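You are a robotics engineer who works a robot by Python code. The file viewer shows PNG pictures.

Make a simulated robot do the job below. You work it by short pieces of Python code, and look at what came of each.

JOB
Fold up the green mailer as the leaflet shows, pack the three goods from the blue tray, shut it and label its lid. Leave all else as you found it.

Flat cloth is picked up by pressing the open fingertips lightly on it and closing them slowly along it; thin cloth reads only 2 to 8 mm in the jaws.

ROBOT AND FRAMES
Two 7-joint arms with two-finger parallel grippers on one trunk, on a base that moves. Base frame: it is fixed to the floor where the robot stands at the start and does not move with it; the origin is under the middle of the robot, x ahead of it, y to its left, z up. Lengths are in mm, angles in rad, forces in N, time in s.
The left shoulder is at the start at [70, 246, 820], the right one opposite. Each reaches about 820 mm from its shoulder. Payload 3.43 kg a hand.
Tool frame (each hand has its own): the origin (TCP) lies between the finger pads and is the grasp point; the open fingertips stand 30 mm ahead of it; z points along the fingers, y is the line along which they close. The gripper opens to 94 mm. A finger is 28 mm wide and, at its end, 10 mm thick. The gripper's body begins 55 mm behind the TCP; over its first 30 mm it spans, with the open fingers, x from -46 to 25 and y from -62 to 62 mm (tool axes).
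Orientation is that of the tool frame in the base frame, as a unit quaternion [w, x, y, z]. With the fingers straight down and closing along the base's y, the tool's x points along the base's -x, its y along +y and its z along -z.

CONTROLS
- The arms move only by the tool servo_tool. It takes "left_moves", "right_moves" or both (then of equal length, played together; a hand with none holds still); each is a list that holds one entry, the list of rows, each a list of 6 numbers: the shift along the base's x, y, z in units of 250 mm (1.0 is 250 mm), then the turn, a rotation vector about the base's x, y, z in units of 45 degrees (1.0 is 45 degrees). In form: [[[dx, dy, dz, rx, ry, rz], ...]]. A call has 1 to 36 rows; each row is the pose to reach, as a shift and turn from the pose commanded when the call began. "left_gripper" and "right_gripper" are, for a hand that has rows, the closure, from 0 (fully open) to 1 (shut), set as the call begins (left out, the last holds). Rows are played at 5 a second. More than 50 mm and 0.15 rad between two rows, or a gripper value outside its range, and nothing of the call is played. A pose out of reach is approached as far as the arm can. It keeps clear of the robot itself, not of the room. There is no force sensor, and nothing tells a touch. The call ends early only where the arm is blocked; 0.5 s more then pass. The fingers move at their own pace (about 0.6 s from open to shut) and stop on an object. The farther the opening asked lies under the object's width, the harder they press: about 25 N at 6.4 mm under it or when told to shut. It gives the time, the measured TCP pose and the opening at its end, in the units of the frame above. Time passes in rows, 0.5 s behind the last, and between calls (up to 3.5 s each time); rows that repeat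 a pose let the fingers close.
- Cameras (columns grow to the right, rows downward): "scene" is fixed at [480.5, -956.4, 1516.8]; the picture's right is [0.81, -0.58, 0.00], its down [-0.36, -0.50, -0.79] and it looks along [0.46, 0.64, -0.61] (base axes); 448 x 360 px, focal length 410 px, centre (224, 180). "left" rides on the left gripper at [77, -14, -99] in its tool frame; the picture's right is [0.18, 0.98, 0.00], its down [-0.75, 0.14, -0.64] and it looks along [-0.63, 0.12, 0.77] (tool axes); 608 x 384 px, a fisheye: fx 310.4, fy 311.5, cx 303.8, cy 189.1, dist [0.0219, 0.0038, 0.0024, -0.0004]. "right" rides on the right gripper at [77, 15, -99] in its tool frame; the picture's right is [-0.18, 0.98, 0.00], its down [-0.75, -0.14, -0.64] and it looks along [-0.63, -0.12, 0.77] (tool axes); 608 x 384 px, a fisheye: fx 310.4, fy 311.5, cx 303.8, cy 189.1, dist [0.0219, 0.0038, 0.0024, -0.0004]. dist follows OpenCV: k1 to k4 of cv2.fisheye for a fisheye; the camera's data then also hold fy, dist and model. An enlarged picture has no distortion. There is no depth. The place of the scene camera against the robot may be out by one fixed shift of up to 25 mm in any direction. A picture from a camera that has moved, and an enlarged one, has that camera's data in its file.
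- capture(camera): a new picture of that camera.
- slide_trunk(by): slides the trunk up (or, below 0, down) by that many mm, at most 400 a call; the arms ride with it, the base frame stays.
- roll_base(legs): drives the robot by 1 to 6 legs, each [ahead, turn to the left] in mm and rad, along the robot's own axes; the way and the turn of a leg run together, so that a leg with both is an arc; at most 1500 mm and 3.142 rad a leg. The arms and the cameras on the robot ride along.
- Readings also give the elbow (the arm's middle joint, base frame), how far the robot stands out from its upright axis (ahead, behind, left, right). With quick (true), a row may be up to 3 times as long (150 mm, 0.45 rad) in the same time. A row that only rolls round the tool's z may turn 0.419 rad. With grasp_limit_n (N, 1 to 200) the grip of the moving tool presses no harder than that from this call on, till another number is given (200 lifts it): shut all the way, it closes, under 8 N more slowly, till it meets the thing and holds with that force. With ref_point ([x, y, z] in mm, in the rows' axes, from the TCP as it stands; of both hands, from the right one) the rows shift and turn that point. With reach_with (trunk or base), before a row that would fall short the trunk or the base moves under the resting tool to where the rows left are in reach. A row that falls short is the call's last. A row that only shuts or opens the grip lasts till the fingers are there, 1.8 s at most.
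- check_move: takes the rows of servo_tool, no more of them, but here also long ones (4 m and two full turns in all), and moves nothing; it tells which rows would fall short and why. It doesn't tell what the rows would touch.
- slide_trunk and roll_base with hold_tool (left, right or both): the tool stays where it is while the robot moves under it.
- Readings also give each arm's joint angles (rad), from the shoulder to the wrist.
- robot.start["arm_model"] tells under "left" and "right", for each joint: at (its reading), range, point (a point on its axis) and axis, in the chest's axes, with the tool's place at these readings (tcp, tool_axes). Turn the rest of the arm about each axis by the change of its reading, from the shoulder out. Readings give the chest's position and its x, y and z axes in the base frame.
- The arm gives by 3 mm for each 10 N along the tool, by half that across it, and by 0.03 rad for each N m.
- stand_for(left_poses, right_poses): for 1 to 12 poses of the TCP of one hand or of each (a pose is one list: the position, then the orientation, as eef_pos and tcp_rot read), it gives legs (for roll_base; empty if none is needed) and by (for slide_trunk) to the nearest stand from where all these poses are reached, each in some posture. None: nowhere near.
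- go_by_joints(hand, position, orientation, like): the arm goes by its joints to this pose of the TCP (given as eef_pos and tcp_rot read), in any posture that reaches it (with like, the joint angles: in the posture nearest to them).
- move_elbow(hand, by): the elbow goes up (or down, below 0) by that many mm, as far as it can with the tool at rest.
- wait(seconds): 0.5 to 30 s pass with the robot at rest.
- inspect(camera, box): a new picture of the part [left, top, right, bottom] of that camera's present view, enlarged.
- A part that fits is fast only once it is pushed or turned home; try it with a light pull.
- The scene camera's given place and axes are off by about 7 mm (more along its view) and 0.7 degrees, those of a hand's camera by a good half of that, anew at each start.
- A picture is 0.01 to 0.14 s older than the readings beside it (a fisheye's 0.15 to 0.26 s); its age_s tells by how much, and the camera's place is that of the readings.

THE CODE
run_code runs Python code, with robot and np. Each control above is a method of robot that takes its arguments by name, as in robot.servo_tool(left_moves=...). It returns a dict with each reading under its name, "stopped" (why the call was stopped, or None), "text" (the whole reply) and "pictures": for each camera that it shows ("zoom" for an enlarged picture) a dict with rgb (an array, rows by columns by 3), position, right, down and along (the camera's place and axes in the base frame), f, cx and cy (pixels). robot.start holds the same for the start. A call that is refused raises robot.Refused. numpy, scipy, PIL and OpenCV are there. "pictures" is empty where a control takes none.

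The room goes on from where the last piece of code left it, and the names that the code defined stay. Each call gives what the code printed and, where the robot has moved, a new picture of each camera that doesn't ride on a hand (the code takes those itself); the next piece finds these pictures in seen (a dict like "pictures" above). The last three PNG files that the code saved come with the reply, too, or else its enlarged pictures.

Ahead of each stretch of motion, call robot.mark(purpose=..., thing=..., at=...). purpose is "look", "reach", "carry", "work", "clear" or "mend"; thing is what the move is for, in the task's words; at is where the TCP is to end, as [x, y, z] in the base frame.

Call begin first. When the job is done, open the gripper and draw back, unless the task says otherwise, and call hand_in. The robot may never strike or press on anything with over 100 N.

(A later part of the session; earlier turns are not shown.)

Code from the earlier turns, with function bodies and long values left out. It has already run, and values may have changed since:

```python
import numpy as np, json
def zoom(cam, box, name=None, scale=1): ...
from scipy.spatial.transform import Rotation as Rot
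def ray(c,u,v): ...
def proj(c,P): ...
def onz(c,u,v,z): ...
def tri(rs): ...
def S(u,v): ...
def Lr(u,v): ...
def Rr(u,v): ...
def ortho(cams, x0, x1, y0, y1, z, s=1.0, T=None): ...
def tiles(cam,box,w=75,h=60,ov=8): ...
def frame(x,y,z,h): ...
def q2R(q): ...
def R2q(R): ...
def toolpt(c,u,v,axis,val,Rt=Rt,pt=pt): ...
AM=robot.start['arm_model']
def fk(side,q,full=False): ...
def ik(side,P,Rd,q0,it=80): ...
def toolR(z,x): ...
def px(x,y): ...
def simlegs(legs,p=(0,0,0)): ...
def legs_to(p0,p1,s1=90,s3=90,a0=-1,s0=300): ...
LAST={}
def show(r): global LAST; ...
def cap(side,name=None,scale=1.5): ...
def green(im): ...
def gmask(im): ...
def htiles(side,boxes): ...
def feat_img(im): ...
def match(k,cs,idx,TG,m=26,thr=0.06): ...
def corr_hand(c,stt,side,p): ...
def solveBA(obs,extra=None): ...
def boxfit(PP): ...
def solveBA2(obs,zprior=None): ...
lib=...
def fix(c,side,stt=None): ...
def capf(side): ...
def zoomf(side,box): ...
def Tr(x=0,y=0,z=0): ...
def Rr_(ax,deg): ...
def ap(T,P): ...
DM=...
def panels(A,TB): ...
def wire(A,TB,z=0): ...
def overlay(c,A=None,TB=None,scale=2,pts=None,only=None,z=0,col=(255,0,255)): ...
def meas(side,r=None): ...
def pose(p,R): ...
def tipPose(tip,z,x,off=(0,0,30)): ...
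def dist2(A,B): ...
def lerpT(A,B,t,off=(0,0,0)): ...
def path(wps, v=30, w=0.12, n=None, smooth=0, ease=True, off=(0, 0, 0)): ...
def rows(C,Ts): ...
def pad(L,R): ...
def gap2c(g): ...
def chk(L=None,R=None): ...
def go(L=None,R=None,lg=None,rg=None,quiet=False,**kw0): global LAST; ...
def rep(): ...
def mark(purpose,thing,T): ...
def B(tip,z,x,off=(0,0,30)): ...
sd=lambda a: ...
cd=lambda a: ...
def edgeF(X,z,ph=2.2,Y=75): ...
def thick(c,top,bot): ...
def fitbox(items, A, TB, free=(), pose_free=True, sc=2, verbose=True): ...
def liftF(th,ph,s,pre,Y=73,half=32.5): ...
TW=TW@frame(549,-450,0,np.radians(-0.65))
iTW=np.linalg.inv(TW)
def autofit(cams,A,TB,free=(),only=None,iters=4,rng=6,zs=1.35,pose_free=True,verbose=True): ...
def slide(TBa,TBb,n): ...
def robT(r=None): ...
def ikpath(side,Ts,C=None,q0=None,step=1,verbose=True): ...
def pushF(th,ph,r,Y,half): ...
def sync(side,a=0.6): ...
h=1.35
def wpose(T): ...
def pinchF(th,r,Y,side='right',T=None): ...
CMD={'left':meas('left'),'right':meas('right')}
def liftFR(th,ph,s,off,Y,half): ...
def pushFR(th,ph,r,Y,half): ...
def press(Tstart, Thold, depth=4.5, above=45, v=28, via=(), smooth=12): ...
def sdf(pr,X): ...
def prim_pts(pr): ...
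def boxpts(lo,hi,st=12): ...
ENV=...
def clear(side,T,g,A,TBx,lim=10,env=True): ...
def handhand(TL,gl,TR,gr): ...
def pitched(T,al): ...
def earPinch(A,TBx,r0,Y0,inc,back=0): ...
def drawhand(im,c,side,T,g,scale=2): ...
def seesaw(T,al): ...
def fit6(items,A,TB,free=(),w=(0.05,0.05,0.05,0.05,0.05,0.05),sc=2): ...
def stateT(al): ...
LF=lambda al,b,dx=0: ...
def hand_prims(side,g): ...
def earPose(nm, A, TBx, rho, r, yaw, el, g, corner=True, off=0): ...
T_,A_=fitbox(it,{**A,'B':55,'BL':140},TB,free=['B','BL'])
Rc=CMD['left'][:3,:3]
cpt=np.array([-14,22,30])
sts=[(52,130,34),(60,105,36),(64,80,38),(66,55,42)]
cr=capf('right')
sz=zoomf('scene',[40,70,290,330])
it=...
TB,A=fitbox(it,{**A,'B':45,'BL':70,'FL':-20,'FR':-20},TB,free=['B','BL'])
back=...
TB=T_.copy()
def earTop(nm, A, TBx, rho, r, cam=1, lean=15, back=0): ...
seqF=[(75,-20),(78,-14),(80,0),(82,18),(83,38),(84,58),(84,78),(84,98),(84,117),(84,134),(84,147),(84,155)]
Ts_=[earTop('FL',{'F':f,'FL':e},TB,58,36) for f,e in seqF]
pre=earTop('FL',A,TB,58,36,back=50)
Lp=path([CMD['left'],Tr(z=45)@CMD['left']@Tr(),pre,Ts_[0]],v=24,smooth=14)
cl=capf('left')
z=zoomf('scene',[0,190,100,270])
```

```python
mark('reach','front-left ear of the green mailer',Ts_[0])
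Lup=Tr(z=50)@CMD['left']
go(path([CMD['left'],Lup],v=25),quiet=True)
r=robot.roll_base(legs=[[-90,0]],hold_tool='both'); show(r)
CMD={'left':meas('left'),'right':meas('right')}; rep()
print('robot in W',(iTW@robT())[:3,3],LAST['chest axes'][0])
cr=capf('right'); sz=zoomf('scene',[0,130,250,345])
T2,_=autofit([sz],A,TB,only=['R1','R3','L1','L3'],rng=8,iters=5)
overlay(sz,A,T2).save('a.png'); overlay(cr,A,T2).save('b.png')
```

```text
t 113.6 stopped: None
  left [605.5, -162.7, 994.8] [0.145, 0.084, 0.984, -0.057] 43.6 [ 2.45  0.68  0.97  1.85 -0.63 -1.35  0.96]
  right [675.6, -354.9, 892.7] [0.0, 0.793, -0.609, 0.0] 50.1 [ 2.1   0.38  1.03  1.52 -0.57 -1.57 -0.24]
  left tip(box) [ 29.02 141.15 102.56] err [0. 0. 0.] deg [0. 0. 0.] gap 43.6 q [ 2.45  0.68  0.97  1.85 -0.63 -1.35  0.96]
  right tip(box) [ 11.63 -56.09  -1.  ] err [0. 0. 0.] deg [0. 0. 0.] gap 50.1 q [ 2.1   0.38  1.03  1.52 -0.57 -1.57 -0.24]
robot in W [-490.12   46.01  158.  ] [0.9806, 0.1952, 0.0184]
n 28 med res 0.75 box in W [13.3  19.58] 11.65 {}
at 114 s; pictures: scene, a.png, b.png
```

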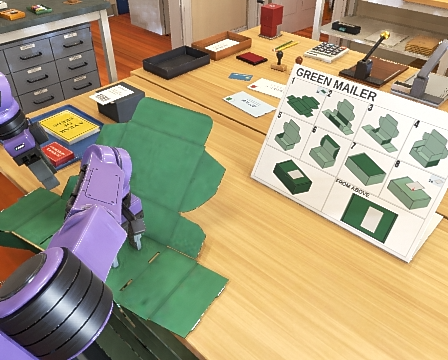

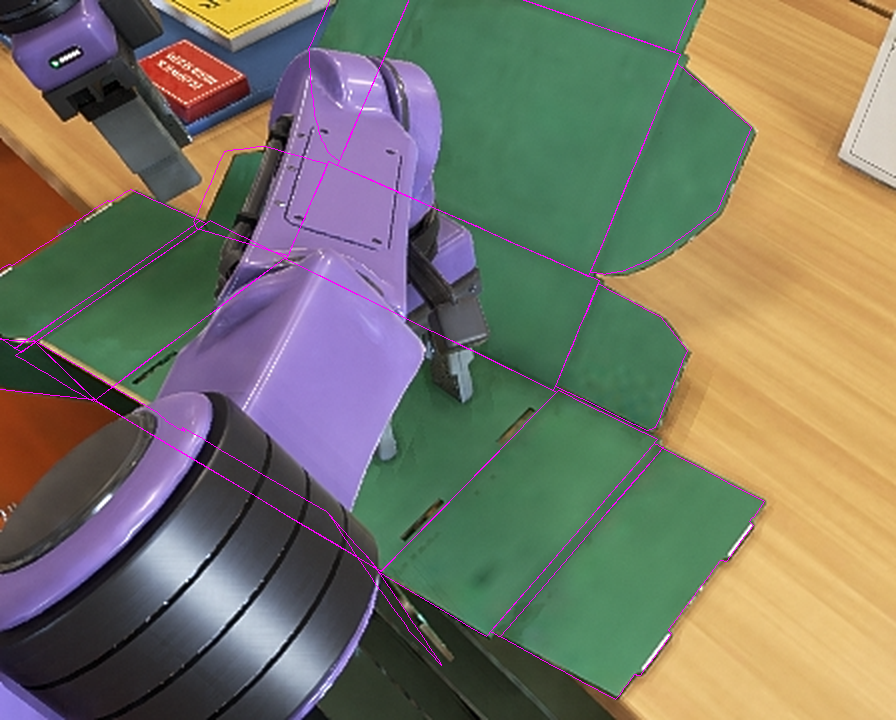

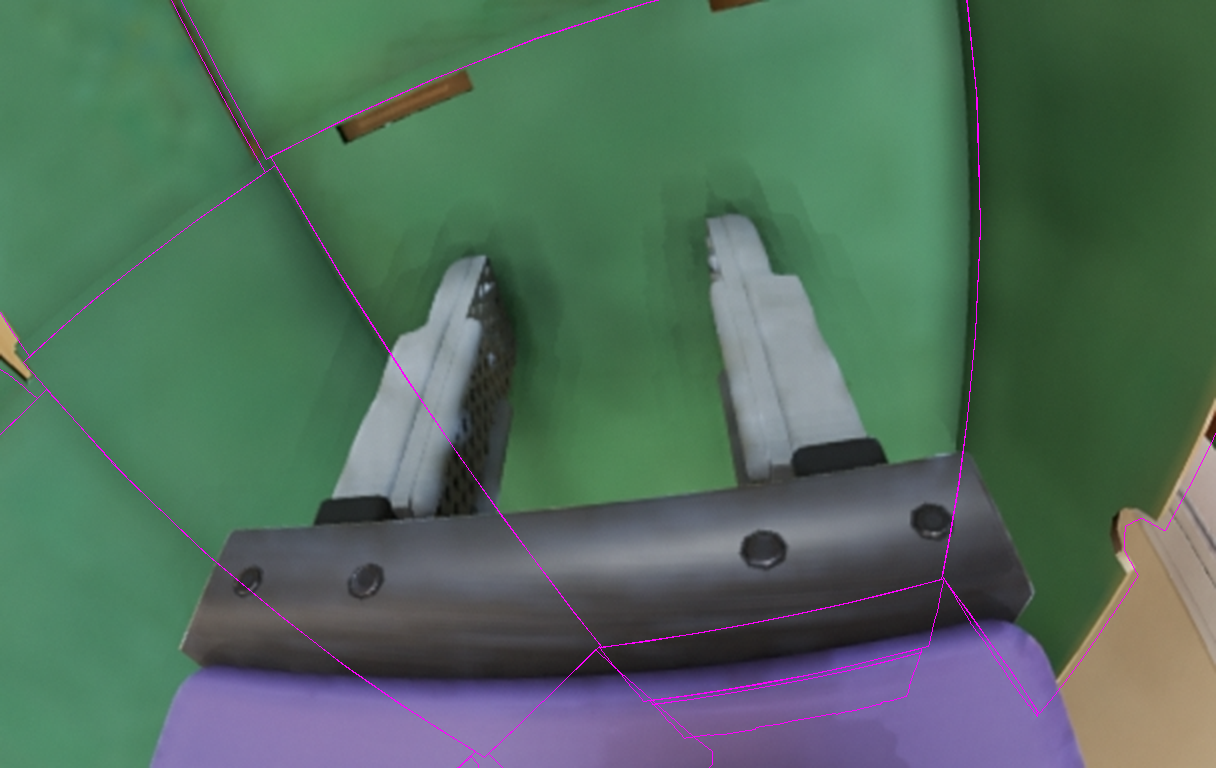

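```python
import inspect as _insp
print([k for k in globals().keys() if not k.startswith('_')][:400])
print(A)
print(wpose(TB), wpose(T2))
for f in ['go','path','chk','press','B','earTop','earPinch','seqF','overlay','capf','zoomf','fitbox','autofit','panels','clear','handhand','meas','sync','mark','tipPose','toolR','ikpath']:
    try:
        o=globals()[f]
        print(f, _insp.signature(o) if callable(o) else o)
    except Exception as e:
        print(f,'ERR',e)
```

```text
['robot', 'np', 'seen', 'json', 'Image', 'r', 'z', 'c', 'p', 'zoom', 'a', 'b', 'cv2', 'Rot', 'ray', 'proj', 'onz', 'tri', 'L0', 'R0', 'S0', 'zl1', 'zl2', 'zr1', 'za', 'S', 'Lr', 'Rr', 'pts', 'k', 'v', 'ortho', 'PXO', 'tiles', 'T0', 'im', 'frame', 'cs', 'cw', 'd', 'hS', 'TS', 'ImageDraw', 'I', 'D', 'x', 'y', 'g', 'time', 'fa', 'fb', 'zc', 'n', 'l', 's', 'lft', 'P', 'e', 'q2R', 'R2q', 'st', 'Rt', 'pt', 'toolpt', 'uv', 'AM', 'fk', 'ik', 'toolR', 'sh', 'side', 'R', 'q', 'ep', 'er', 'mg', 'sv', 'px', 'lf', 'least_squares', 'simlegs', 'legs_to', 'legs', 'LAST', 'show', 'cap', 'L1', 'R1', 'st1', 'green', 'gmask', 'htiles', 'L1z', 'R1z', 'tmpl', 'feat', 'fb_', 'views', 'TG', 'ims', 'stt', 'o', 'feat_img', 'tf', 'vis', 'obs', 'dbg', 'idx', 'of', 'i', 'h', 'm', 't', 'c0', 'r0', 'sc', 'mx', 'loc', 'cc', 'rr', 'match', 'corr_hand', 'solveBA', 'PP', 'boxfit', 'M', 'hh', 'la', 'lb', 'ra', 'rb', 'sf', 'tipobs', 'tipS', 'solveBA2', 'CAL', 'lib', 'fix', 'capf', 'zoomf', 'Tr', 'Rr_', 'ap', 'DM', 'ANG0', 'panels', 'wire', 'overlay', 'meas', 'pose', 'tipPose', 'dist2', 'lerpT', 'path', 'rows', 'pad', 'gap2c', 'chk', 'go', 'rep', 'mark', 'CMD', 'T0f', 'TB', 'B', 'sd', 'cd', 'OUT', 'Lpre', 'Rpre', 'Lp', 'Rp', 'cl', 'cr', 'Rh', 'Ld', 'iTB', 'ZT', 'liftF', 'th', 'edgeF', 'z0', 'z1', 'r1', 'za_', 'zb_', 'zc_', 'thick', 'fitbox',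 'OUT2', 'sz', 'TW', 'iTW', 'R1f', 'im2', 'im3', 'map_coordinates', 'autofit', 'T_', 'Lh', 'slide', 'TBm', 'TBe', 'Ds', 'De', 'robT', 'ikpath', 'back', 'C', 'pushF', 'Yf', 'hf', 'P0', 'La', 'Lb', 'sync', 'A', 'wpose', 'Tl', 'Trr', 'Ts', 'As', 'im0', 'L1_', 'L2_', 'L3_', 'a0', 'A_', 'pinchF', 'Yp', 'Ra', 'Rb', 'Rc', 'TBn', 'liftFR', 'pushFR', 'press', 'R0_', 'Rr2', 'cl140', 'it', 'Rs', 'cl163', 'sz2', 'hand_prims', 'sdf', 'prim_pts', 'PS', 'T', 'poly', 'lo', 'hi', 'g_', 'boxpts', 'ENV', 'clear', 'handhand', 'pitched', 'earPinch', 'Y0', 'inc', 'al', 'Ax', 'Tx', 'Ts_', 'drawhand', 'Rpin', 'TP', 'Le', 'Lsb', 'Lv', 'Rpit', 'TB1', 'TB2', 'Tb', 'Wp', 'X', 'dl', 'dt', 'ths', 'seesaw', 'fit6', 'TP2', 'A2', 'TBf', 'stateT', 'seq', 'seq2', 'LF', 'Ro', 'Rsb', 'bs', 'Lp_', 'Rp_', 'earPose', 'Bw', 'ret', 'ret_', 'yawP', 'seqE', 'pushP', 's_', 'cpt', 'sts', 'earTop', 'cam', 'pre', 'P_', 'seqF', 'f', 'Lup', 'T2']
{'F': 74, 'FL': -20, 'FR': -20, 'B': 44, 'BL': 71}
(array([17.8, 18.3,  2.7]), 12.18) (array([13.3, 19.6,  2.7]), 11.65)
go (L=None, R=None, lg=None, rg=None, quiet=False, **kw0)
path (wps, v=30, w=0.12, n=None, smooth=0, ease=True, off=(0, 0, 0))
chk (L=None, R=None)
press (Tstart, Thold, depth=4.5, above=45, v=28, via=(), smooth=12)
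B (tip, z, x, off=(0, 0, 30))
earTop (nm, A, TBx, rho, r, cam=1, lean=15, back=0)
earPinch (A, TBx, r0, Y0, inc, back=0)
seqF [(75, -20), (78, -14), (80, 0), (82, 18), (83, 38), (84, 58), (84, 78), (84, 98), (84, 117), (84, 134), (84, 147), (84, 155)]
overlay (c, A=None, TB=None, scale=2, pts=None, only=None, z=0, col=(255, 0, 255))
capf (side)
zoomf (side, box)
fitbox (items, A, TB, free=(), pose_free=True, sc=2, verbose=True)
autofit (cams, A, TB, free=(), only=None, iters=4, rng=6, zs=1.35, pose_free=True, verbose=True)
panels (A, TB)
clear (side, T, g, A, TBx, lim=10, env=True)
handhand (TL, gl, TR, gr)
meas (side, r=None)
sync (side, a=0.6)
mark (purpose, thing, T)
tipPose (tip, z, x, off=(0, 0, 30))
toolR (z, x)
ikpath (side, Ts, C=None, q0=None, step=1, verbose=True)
at 114 s; pictures: none, as the robot has not moved
```

```python
print(lib[:3000] if isinstance(lib,str) else type(lib))
cl=capf('left'); cr=capf('right')
sz=zoomf('scene',[150,130,350,290])
overlay(cl,A,T2).save('a.png'); overlay(cr,A,T2).save('b.png'); overlay(sz,A,T2,scale=2).save('c.png')
print(DM)
print(np.round(np.linalg.inv(T2)@CMD['left'],2)); print(np.round(np.linalg.inv(T2)@CMD['right'],2))
```

```text
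        for k,P in wire(A,TB,z).ite
{'hx': 78.7, 'hy': 120.7, 'H': 74.7, 'wy': 118.2, 'ear': 74.7, 'Ho': 76.2, 'sp': 6.4, 'Hi': 73.3, 'lid': 153.8, 'ly': 109.8, 'tuck': 68.7, 'ty': 104.8, 'dust': 66.2, 'hz': -1.35}
[[ -0.81   0.55   0.2   25.79]
 [  0.5    0.83  -0.23 146.23]
 [ -0.3   -0.09  -0.95 131.1 ]
 [  0.     0.     0.     1.  ]]
[[ -0.13  -0.99   0.    16.27]
 [ -0.99   0.13   0.   -58.13]
 [  0.     0.    -1.    29.  ]
 [  0.     0.     0.     1.  ]]
at 114 s; pictures: a.png, b.png, c.png
```

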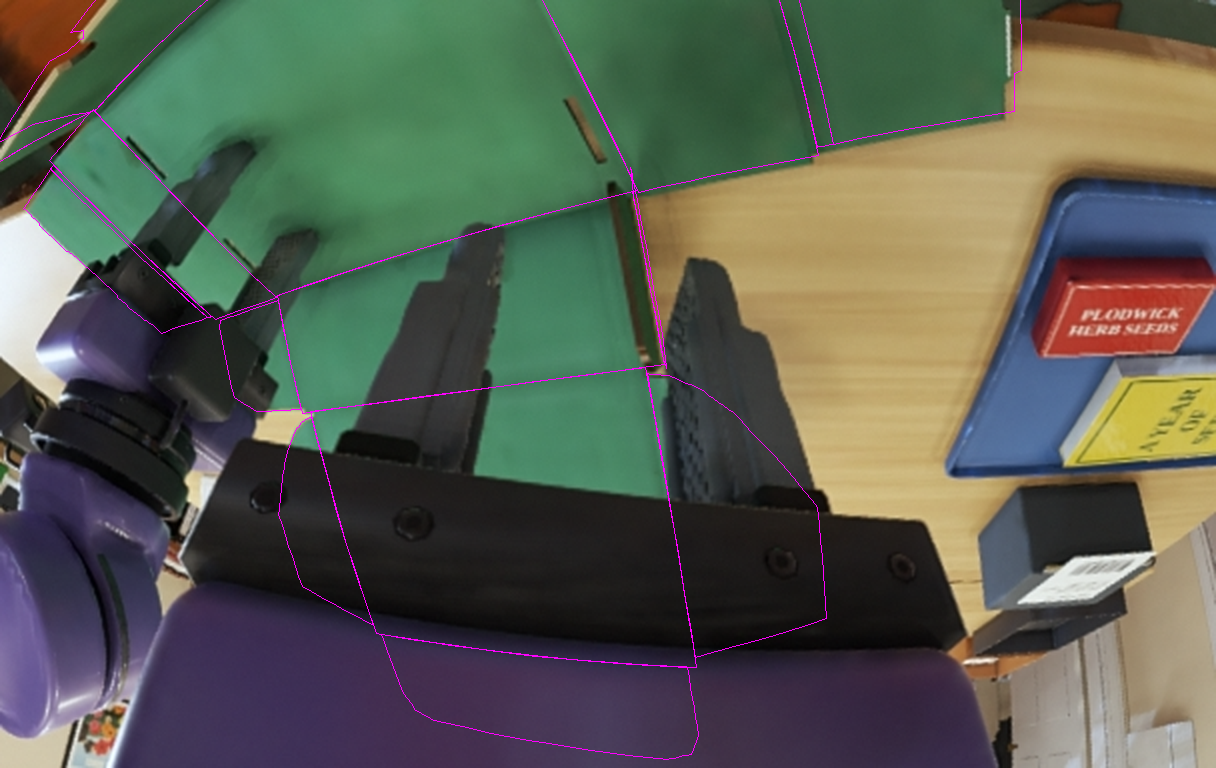

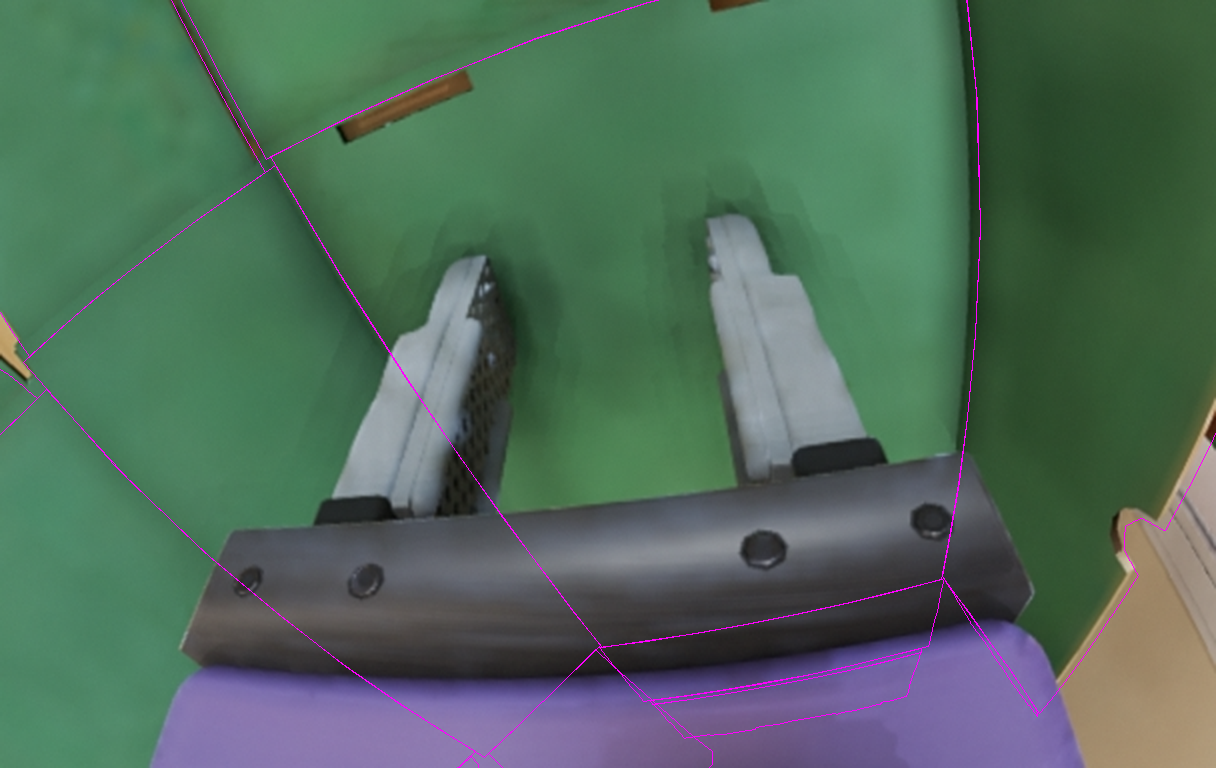

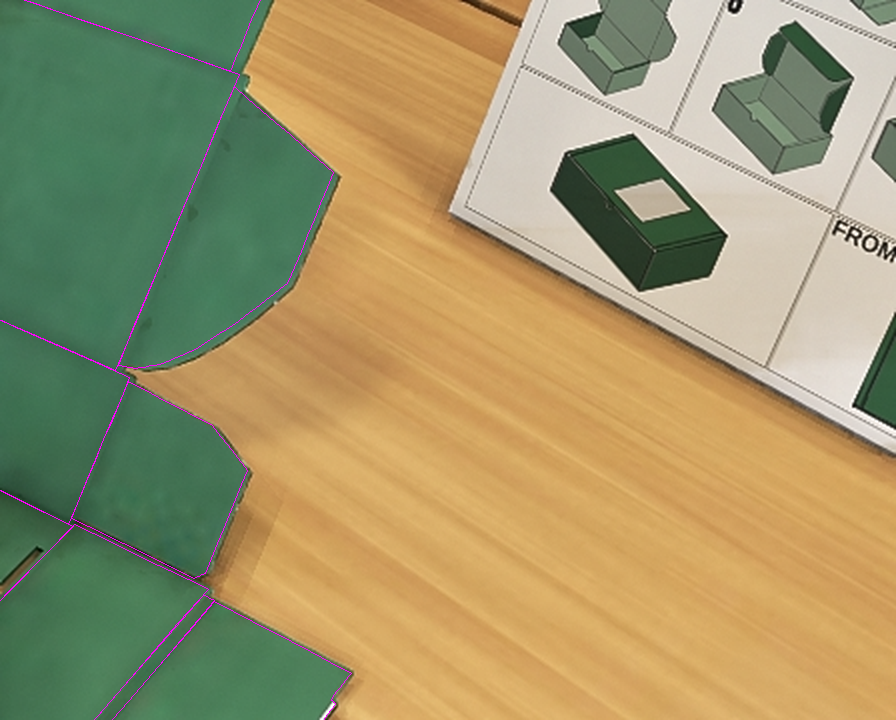

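```python
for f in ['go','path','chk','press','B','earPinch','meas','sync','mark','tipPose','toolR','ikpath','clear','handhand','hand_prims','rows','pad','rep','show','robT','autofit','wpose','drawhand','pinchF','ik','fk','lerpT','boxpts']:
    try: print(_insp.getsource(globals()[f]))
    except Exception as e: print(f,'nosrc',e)
print(ENV)
S=fix(robot.capture(camera='scene')['pictures']['scene'],'scene')
overlay(S,A,T2,scale=3).save('a.png')
```

```text
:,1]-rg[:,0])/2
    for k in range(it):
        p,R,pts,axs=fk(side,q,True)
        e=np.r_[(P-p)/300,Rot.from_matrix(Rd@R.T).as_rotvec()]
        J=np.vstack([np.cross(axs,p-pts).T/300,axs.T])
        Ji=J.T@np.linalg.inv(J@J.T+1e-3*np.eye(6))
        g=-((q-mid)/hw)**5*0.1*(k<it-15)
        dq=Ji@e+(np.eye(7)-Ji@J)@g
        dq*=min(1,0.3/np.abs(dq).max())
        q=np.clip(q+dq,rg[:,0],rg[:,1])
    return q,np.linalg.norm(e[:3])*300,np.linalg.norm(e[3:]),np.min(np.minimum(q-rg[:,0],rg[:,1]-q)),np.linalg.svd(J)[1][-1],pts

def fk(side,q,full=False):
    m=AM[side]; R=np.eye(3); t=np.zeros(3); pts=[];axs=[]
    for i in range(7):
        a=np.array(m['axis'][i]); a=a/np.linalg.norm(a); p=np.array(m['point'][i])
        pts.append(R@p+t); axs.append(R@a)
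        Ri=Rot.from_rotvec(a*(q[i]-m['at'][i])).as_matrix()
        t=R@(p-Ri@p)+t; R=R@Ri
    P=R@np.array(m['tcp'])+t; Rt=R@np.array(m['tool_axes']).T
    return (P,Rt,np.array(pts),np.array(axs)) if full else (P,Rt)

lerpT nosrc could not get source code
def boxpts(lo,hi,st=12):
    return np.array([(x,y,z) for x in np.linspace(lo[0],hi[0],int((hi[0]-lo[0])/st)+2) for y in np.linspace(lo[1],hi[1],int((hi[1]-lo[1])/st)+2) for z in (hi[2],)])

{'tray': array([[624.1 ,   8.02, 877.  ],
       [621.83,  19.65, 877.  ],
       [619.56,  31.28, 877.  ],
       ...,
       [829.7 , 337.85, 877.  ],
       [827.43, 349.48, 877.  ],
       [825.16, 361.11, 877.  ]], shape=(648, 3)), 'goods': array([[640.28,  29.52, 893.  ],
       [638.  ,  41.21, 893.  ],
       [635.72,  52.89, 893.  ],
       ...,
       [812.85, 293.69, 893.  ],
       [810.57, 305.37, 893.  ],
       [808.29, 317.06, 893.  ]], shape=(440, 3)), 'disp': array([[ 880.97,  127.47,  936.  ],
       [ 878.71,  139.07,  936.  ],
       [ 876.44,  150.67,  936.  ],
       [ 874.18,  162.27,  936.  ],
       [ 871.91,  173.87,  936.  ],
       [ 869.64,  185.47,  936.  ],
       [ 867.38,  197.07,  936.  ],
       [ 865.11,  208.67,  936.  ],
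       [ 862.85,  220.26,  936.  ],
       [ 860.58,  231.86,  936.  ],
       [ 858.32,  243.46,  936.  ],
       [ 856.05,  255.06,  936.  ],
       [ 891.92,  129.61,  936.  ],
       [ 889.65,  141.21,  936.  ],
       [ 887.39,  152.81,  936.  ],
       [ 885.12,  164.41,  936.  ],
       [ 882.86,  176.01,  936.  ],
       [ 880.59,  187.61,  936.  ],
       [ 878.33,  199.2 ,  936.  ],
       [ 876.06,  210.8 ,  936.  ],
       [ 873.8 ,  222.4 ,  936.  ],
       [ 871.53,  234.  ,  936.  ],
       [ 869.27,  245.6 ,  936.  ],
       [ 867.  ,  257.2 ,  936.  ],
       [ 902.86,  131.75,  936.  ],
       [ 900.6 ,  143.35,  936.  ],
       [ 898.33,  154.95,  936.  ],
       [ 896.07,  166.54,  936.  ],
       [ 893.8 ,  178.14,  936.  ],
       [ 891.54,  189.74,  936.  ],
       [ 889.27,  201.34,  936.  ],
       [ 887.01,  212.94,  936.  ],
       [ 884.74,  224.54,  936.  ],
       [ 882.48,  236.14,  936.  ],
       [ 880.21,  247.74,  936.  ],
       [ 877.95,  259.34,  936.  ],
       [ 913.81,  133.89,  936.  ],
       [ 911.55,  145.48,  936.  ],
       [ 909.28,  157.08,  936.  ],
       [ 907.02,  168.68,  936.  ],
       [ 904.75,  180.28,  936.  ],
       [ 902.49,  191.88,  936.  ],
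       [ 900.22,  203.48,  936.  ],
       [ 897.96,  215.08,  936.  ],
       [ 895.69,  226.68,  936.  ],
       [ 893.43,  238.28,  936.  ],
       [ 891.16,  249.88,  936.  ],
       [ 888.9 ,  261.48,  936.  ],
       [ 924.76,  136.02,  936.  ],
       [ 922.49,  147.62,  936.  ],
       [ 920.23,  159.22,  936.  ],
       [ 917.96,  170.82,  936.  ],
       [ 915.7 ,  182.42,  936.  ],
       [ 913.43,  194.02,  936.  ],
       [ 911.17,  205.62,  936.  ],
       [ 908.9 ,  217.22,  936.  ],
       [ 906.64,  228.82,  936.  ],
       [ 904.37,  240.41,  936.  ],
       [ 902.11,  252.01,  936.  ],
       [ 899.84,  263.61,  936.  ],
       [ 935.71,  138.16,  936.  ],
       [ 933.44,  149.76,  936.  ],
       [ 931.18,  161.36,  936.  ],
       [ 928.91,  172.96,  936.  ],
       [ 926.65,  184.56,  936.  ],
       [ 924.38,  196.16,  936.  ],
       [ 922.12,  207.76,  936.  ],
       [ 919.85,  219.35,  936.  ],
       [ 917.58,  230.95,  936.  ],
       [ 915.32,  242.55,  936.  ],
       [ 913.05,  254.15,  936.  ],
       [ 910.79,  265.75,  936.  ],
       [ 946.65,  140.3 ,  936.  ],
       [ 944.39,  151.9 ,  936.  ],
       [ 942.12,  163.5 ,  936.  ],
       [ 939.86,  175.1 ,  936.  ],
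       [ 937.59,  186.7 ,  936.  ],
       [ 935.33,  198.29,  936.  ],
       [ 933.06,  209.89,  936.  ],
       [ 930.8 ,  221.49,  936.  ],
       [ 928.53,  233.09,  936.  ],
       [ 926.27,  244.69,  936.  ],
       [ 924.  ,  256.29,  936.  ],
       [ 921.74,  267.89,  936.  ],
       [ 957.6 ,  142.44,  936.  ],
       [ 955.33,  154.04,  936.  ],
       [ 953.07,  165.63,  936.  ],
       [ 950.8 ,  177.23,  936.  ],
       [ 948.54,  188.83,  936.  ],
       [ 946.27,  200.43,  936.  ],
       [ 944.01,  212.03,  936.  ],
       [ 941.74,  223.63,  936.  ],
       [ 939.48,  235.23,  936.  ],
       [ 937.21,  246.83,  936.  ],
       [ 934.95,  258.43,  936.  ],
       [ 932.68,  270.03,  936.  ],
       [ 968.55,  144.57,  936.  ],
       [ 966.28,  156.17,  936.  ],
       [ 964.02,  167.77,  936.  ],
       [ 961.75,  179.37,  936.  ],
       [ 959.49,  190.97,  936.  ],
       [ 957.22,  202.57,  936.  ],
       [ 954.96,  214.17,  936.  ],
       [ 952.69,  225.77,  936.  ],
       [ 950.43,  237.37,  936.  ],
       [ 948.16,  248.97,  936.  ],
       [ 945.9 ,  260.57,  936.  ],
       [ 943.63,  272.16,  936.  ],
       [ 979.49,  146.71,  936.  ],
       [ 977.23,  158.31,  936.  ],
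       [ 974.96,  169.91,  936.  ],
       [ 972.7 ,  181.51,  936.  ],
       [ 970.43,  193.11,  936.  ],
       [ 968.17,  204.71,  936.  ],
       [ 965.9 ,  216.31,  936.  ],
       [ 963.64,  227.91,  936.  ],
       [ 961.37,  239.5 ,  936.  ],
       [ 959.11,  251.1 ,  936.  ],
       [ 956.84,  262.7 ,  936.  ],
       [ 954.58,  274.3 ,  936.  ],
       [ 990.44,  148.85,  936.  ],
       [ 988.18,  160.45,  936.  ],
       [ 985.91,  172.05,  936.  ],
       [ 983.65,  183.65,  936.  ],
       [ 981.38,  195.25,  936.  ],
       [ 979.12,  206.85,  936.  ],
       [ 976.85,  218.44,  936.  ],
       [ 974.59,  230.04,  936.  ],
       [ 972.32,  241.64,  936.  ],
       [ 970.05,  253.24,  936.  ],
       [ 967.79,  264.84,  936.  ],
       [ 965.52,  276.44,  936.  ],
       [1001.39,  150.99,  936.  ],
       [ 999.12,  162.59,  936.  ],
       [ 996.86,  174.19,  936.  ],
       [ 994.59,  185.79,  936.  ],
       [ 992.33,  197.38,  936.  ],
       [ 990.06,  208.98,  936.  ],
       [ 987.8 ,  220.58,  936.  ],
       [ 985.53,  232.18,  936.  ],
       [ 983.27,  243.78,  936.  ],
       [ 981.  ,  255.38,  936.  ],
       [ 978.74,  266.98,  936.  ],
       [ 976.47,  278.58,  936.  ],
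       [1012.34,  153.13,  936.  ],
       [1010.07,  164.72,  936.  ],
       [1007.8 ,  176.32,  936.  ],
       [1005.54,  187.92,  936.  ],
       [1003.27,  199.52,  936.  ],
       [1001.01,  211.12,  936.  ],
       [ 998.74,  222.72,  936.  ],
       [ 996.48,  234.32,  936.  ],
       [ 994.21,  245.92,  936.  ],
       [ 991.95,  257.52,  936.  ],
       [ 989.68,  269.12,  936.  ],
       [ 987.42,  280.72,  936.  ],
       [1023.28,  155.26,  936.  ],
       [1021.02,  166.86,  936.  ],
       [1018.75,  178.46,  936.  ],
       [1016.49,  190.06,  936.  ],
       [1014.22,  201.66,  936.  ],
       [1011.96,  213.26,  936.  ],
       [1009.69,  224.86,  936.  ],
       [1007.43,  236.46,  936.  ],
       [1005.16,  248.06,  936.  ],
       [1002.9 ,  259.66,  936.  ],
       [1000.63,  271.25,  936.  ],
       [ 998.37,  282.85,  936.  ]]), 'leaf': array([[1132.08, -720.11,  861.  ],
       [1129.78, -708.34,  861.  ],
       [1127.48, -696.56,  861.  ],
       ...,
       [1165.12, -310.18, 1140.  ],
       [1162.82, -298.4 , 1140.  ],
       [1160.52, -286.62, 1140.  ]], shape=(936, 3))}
at 114 s; pictures: a.png
```

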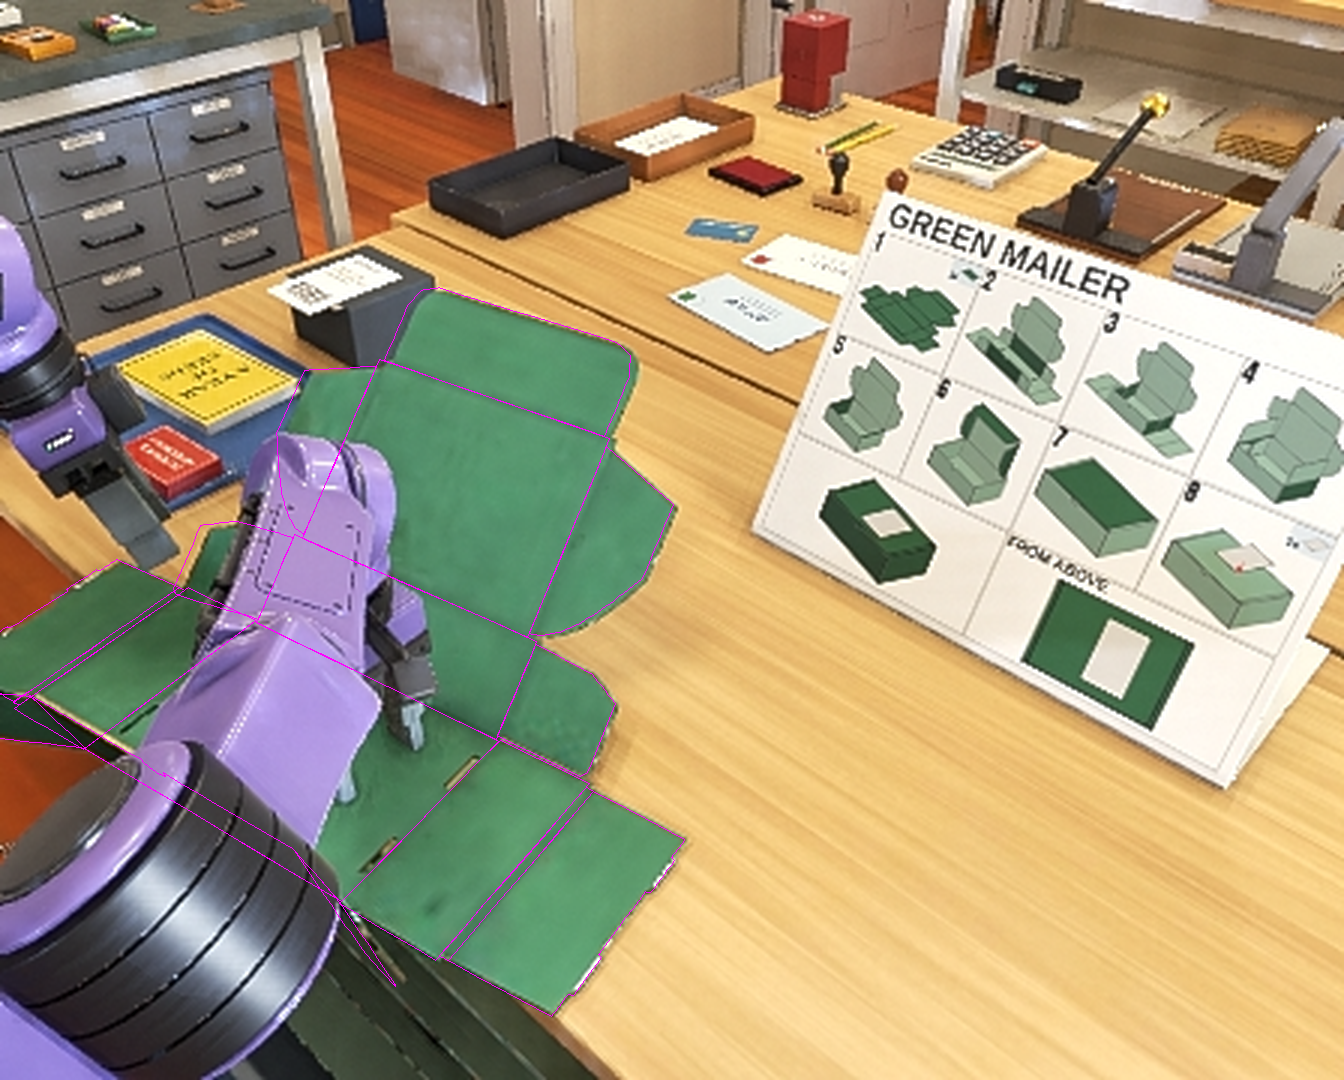

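```python
def Wbox(x,y,hd): return TW@Tr(x,y,2.7)@Rr_('z',hd-0)  # heading relative to TW?
print(wpose(TW@Tr(14.4,19.3,2.7)@Rr_('z',11.72)), wpose(T2))
TB=TW@Tr(14.4,19.3,2.7)@Rr_('z',11.72); iTB=np.linalg.inv(TB)
cl=capf('left')
zl=zoomf('left',[0,0,160,110])
overlay(zl,A,TB,scale=1.5).save('a.png')
zs=zoomf('scene',[0,190,120,290])
overlay(zs,A,TB,scale=2).save('b.png')
pre=earTop('FL',{'F':75,'FL':-20},TB,58,36,back=50)
P_=[earTop('FL',{'F':f,'FL':e},TB,58,36) for f,e in seqF[:-1]]
q,o=ikpath('left',[pre]+P_)
for (f,e),T in zip(seqF,P_): print(f,e,clear('left',T,7,{**A,'F':f,'FL':e},TB),handhand(T,7,CMD['right'],50))
chk(path([CMD['left'],Tr(z=20)@pre,pre,P_[0]],v=40)+path(P_,v=30))
```

```text
(array([14.4, 19.3,  2.7]), 11.72) (array([13.3, 19.6,  2.7]), 11.65)
left [ 2.49  0.51  1.2   2.16 -0.38 -1.88  1.02] err 0.0 0.0 mg 0.35 sv 0.48 wrist [337.  46. 125.] elbow [257. 364. 198.]
left [ 2.35  0.56  1.18  2.24 -0.57 -1.83  1.07] err 0.0 0.0 mg 0.28 sv 0.48 wrist [342.  60.  77.] elbow [279. 377. 167.]
left [ 2.32  0.57  1.19  2.2  -0.54 -1.89  0.95] err 0.0 0.0 mg 0.31 sv 0.48 wrist [354.  62.  80.] elbow [283. 381. 159.]
left [ 2.29  0.58  1.21  2.18 -0.57 -1.93  0.71] err 0.0 0.0 mg 0.34 sv 0.48 wrist [363.  64.  81.] elbow [287. 383. 153.]
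left [ 2.26  0.59  1.22  2.15 -0.63 -1.95  0.39] err 0.0 0.0 mg 0.36 sv 0.48 wrist [372.  66.  83.] elbow [290. 385. 147.]
left [ 2.22  0.6   1.25  2.14 -0.72 -1.93  0.03] err 0.0 0.0 mg 0.38 sv 0.48 wrist [376.  66.  83.] elbow [294. 387. 139.]
left [ 2.18  0.61  1.29  2.12 -0.82 -1.88 -0.34] err 0.0 0.0 mg 0.39 sv 0.47 wrist [381.  67.  84.] elbow [298. 389. 130.]
left [ 2.14  0.62  1.33  2.12 -0.92 -1.82 -0.71] err 0.0 0.0 mg 0.39 sv 0.47 wrist [381.  67.  84.] elbow [303. 391. 121.]
left [ 2.09  0.63  1.37  2.12 -0.99 -1.74 -1.08] err 0.0 0.0 mg 0.39 sv 0.47 wrist [381.  66.  84.] elbow [307. 393. 112.]
left [ 2.05  0.63  1.41  2.12 -1.02 -1.67 -1.43] err 0.0 0.0 mg 0.39 sv 0.46 wrist [381.  66.  84.] elbow [310. 394. 104.]
left [ 2.01  0.63  1.44  2.12 -1.03 -1.62 -1.74] err 0.0 0.0 mg 0.39 sv 0.46 wrist [381.  66.  84.] elbow [313. 395.  95.]
left [ 1.98  0.64  1.48  2.12 -1.01 -1.59 -1.98] err 0.0 0.0 mg 0.39 sv 0.46 wrist [381.  66.  84.] elbow [316. 395.  88.]
75 -20 {'f+|FL': 2, 'f-|FL': 2} 123
78 -14 {'f+|FL': 2, 'f-|FL': 2} 116
80 0 {'f+|FL': 2, 'f-|FL': 2} 111
82 18 {'f+|FL': 2, 'f-|FL': 2} 105
83 38 {'f+|FL': 2, 'f-|FL': 2} 103
84 58 {'f+|FL': 2, 'f-|FL': 2} 98
84 78 {'f+|FL': 2, 'f-|FL': 2} 92
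84 98 {'f+|FL': 2, 'f-|FL': 2} 78
84 117 {'f+|FL': 2, 'f-|FL': 2} 65
84 134 {'f+|FL': 2, 'f-|FL': 2} 36
84 147 {'f+|F': 2, 'f+|FL': 2, 'f-|FL': 2} 26
check: left hand would fall short: row 32, 33, 34, 35, 36 (row 32: joint 1, 7 at its end (1 is at the shoulder); short by 3.0 mm and 0.75 rad; another posture of the arm reaches the last pose; with reach_with the robot looks for a place from which the rows are in reach)
at 114 s; pictures: scene, a.png, b.png
```

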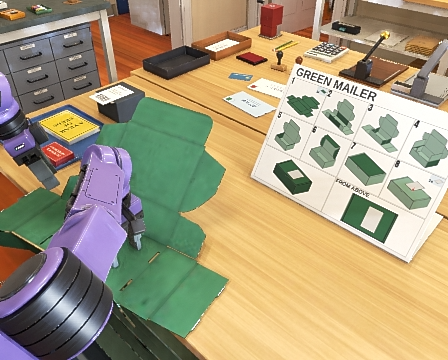

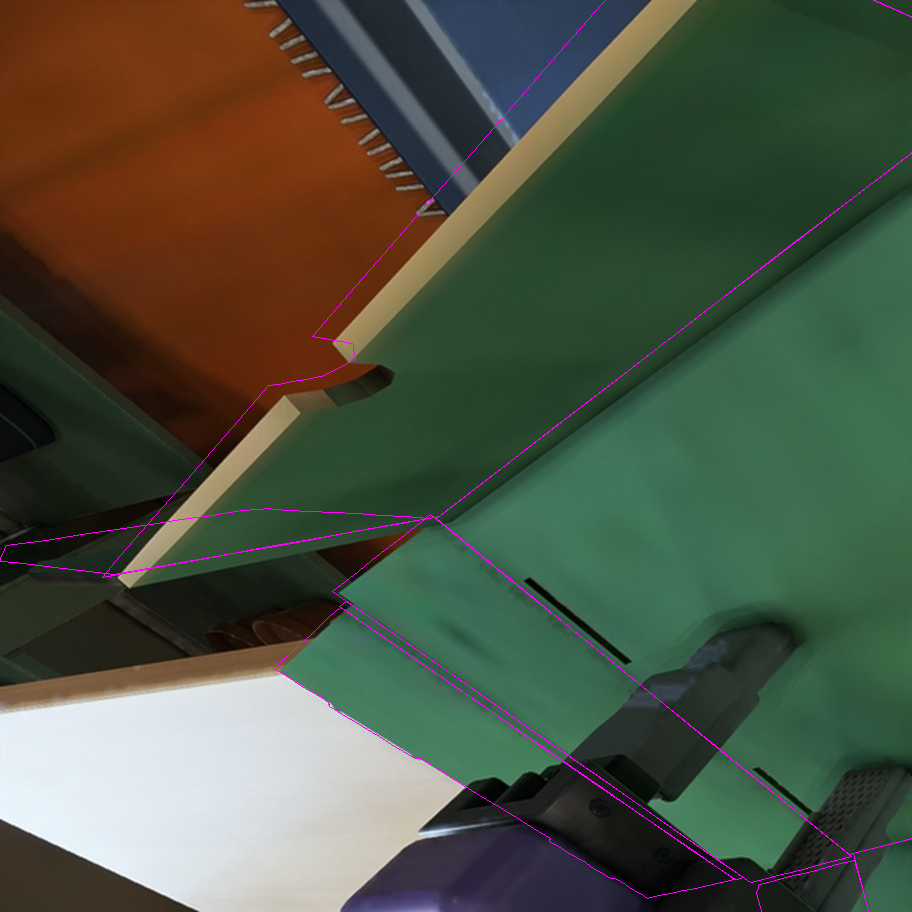

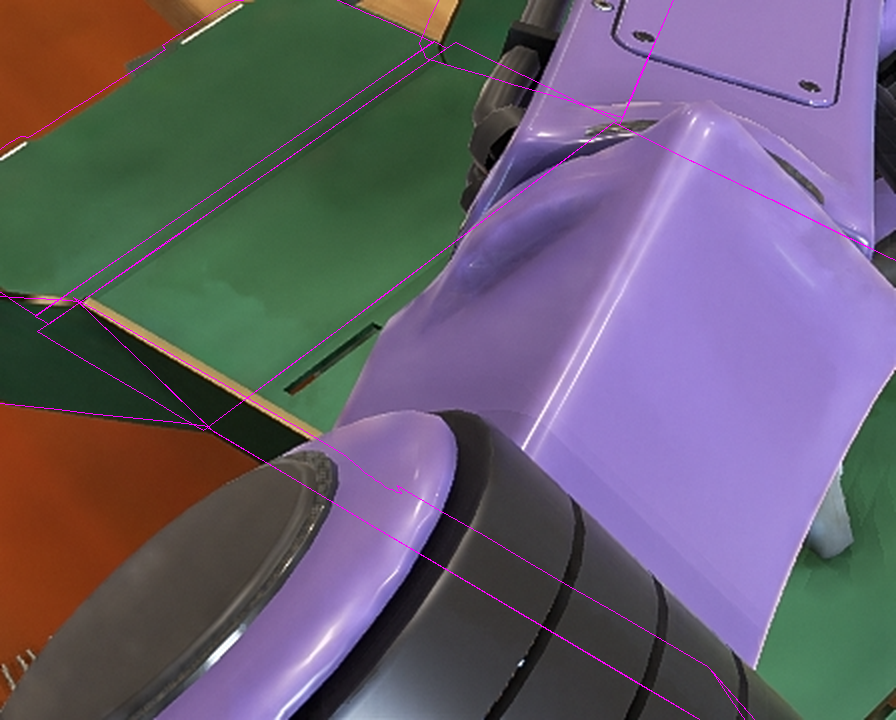

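```python
def rows(C,Ts):
    out=[];prev=np.zeros(3)
    for T in Ts:
        rv=Rot.from_matrix(T[:3,:3]@C[:3,:3].T).as_rotvec(); a=np.linalg.norm(rv)
        if a>1.0:
            alt=rv*(1-2*np.pi/a)
            if np.linalg.norm(alt-prev)<np.linalg.norm(rv-prev): rv=alt
        prev=rv
        out.append([float(a) for a in np.r_[(T[:3,3]-C[:3,3])/250,rv/(np.pi/4)]])
    return [out]
chk(path([CMD['left'],Tr(z=20)@pre,pre,P_[0]],v=40)+path(P_,v=30))
print(np.array(AM['left']['range']))
print(np.round(iTB@pre,2)); print(np.round(iTB@P_[0],2))
```

```text
check: every row is in reach
[[-1.15  2.97]
 [-0.4   2.57]
 [-2.57  2.57]
 [ 0.03  2.51]
 [-2.86  2.86]
 [-2.86  2.86]
 [-3.    3.  ]]
[[  -0.39    0.91    0.16 -120.34]
 [   0.91    0.34    0.24  153.25]
 [   0.16    0.24   -0.96  104.76]
 [   0.      0.      0.      1.  ]]
[[  -0.39    0.91    0.16 -112.11]
 [   0.91    0.34    0.24  165.41]
 [   0.16    0.24   -0.96   56.97]
 [   0.      0.      0.      1.  ]]
at 114 s; pictures: scene
```

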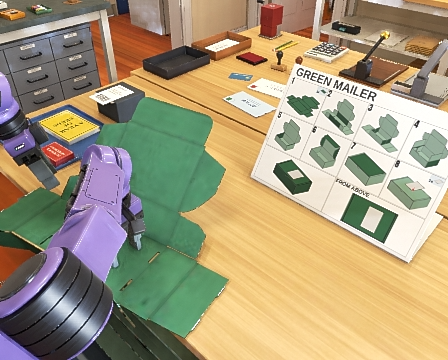

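```python
pre=earTop('FL',{'F':76,'FL':-20},TB,58,36,back=52)
mark('reach','front left ear of the green mailer',pre)
L=path([CMD['left'],lerpT(CMD['left'],pre,0.5)@np.eye(4),pre],v=30)
print(len(L),[clear('left',T,44,A,TB) for T in L])
Rh=CMD['right']
R=[Tr(z=-1.5)@Rh,Tr(z=-3)@Rh,Tr(z=-4.5)@Rh]
go(L,R,lg=40)
cl=capf('left'); cr=capf('right')
overlay(cl,{**A,'F':76},TB).save('a.png'); overlay(cr,{**A,'F':76},TB).save('b.png')
```

```text
9 [{}, {}, {}, {}, {}, {}, {'f-|FL': 9}, {}, {}]
  left tip(box) [-113.76  159.53   77.25] err [ 0.51 -0.5  -1.39] deg [-0.07 -0.18  0.17] gap 39.7 q [ 2.58  0.44  1.05  2.12 -0.37 -1.75  0.85]
  right tip(box) [ 15.63 -57.62  -1.  ] err [0.45 0.03 4.5 ] deg [0. 0. 0.] gap 49.8 q [ 2.1   0.38  1.03  1.52 -0.57 -1.57 -0.24]
at 116 s; pictures: scene, a.png, b.png
```

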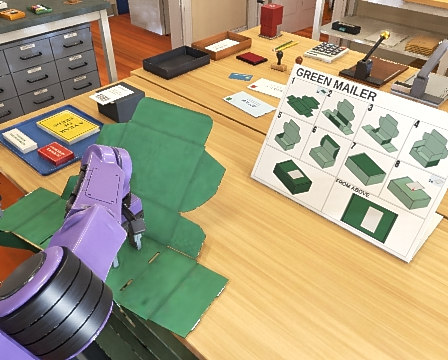

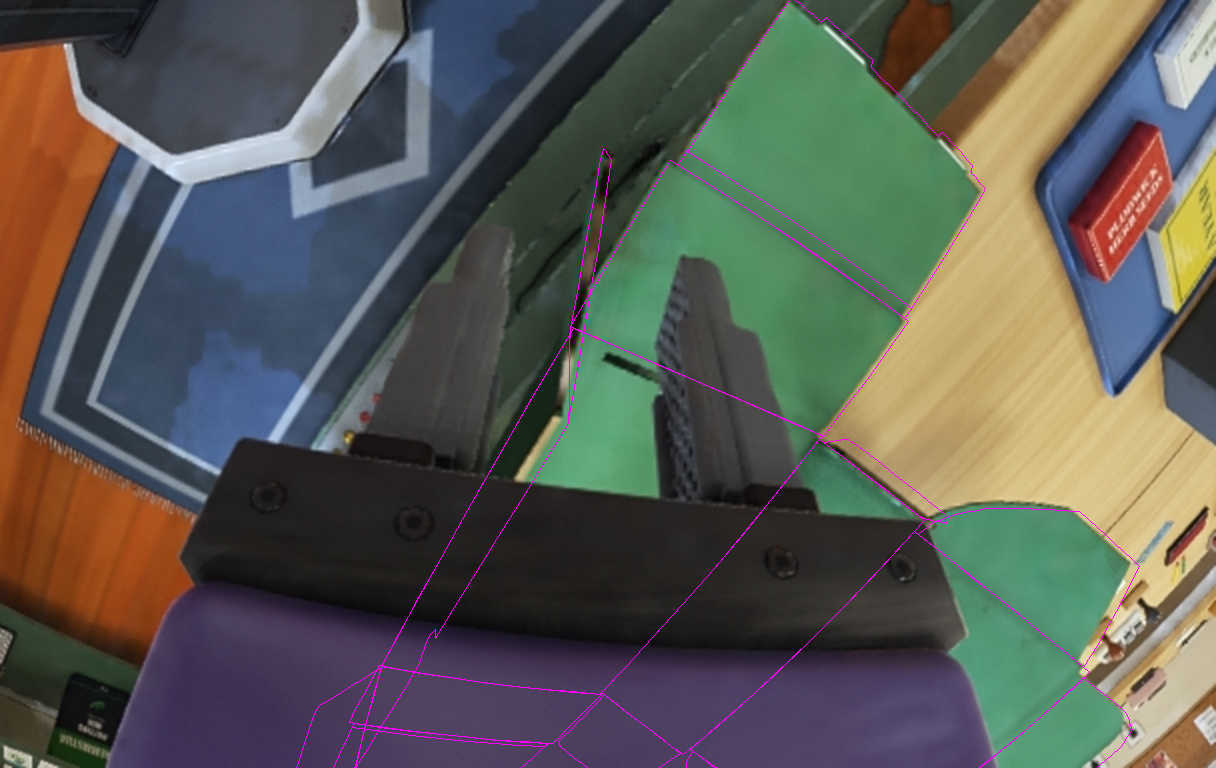

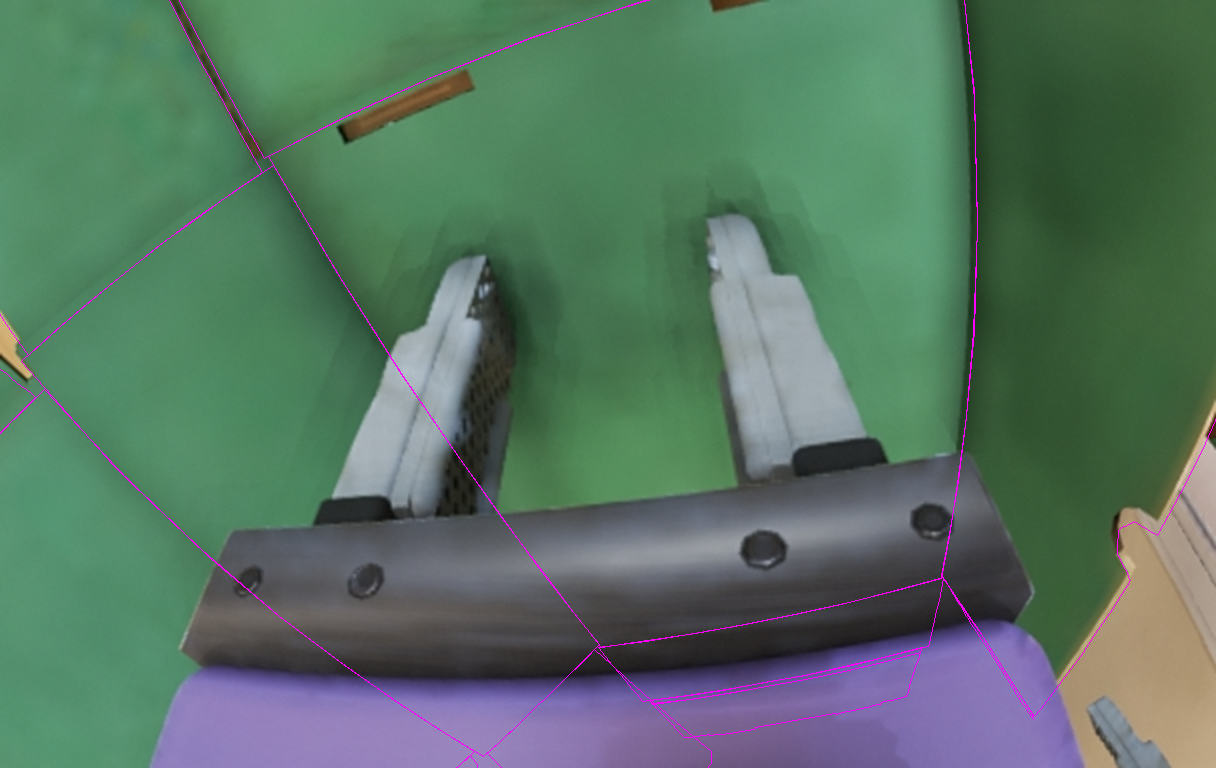

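```python
seqF[0]=(76,-20)
P_=[earTop('FL',{'F':f,'FL':e},TB,58,36) for f,e in seqF[:-1]]
mark('reach','front left ear of the green mailer',P_[0])
go(path([CMD['left'],P_[0]],v=20),None,quiet=True)
go([P_[0]],None,lg=0)
mark('work','front left ear of the green mailer',P_[7])
go(path(P_[:8],v=20,w=0.13),None)
cl=capf('left'); cr=capf('right')
Ax={**A,'F':84,'FL':98}
overlay(cl,Ax,TB).save('a.png'); overlay(cr,Ax,TB).save('b.png')
```

```text
left tip(box) [-104.89  171.02   28.51] err [ 1.67 -1.89 -0.34] deg [ 0.45 -0.15 -0.2 ] gap 6.5 q [ 2.5   0.46  0.99  2.18 -0.55 -1.64  0.86]
  right tip(box) [ 15.66 -57.54  -1.  ] err [0.45 0.03 4.5 ] deg [ 0.16 -0.04  0.  ] gap 49.8 q [ 2.1   0.38  1.03  1.52 -0.57 -1.57 -0.24]
  left tip(box) [-23.98 110.15  41.38] err [ 1.37 -0.02  0.93] deg [0.05 0.01 0.08] gap 6.4 q [ 1.92  0.63  1.49  2.08 -1.03 -1.86 -1.05]
  right tip(box) [ 15.86 -57.45  -1.  ] err [0.62 0.18 4.5 ] deg [ 0.06 -0.1  -0.09] gap 50.1 q [ 2.1   0.38  1.03  1.52 -0.57 -1.56 -0.24]
at 123 s; pictures: scene, a.png, b.png
```

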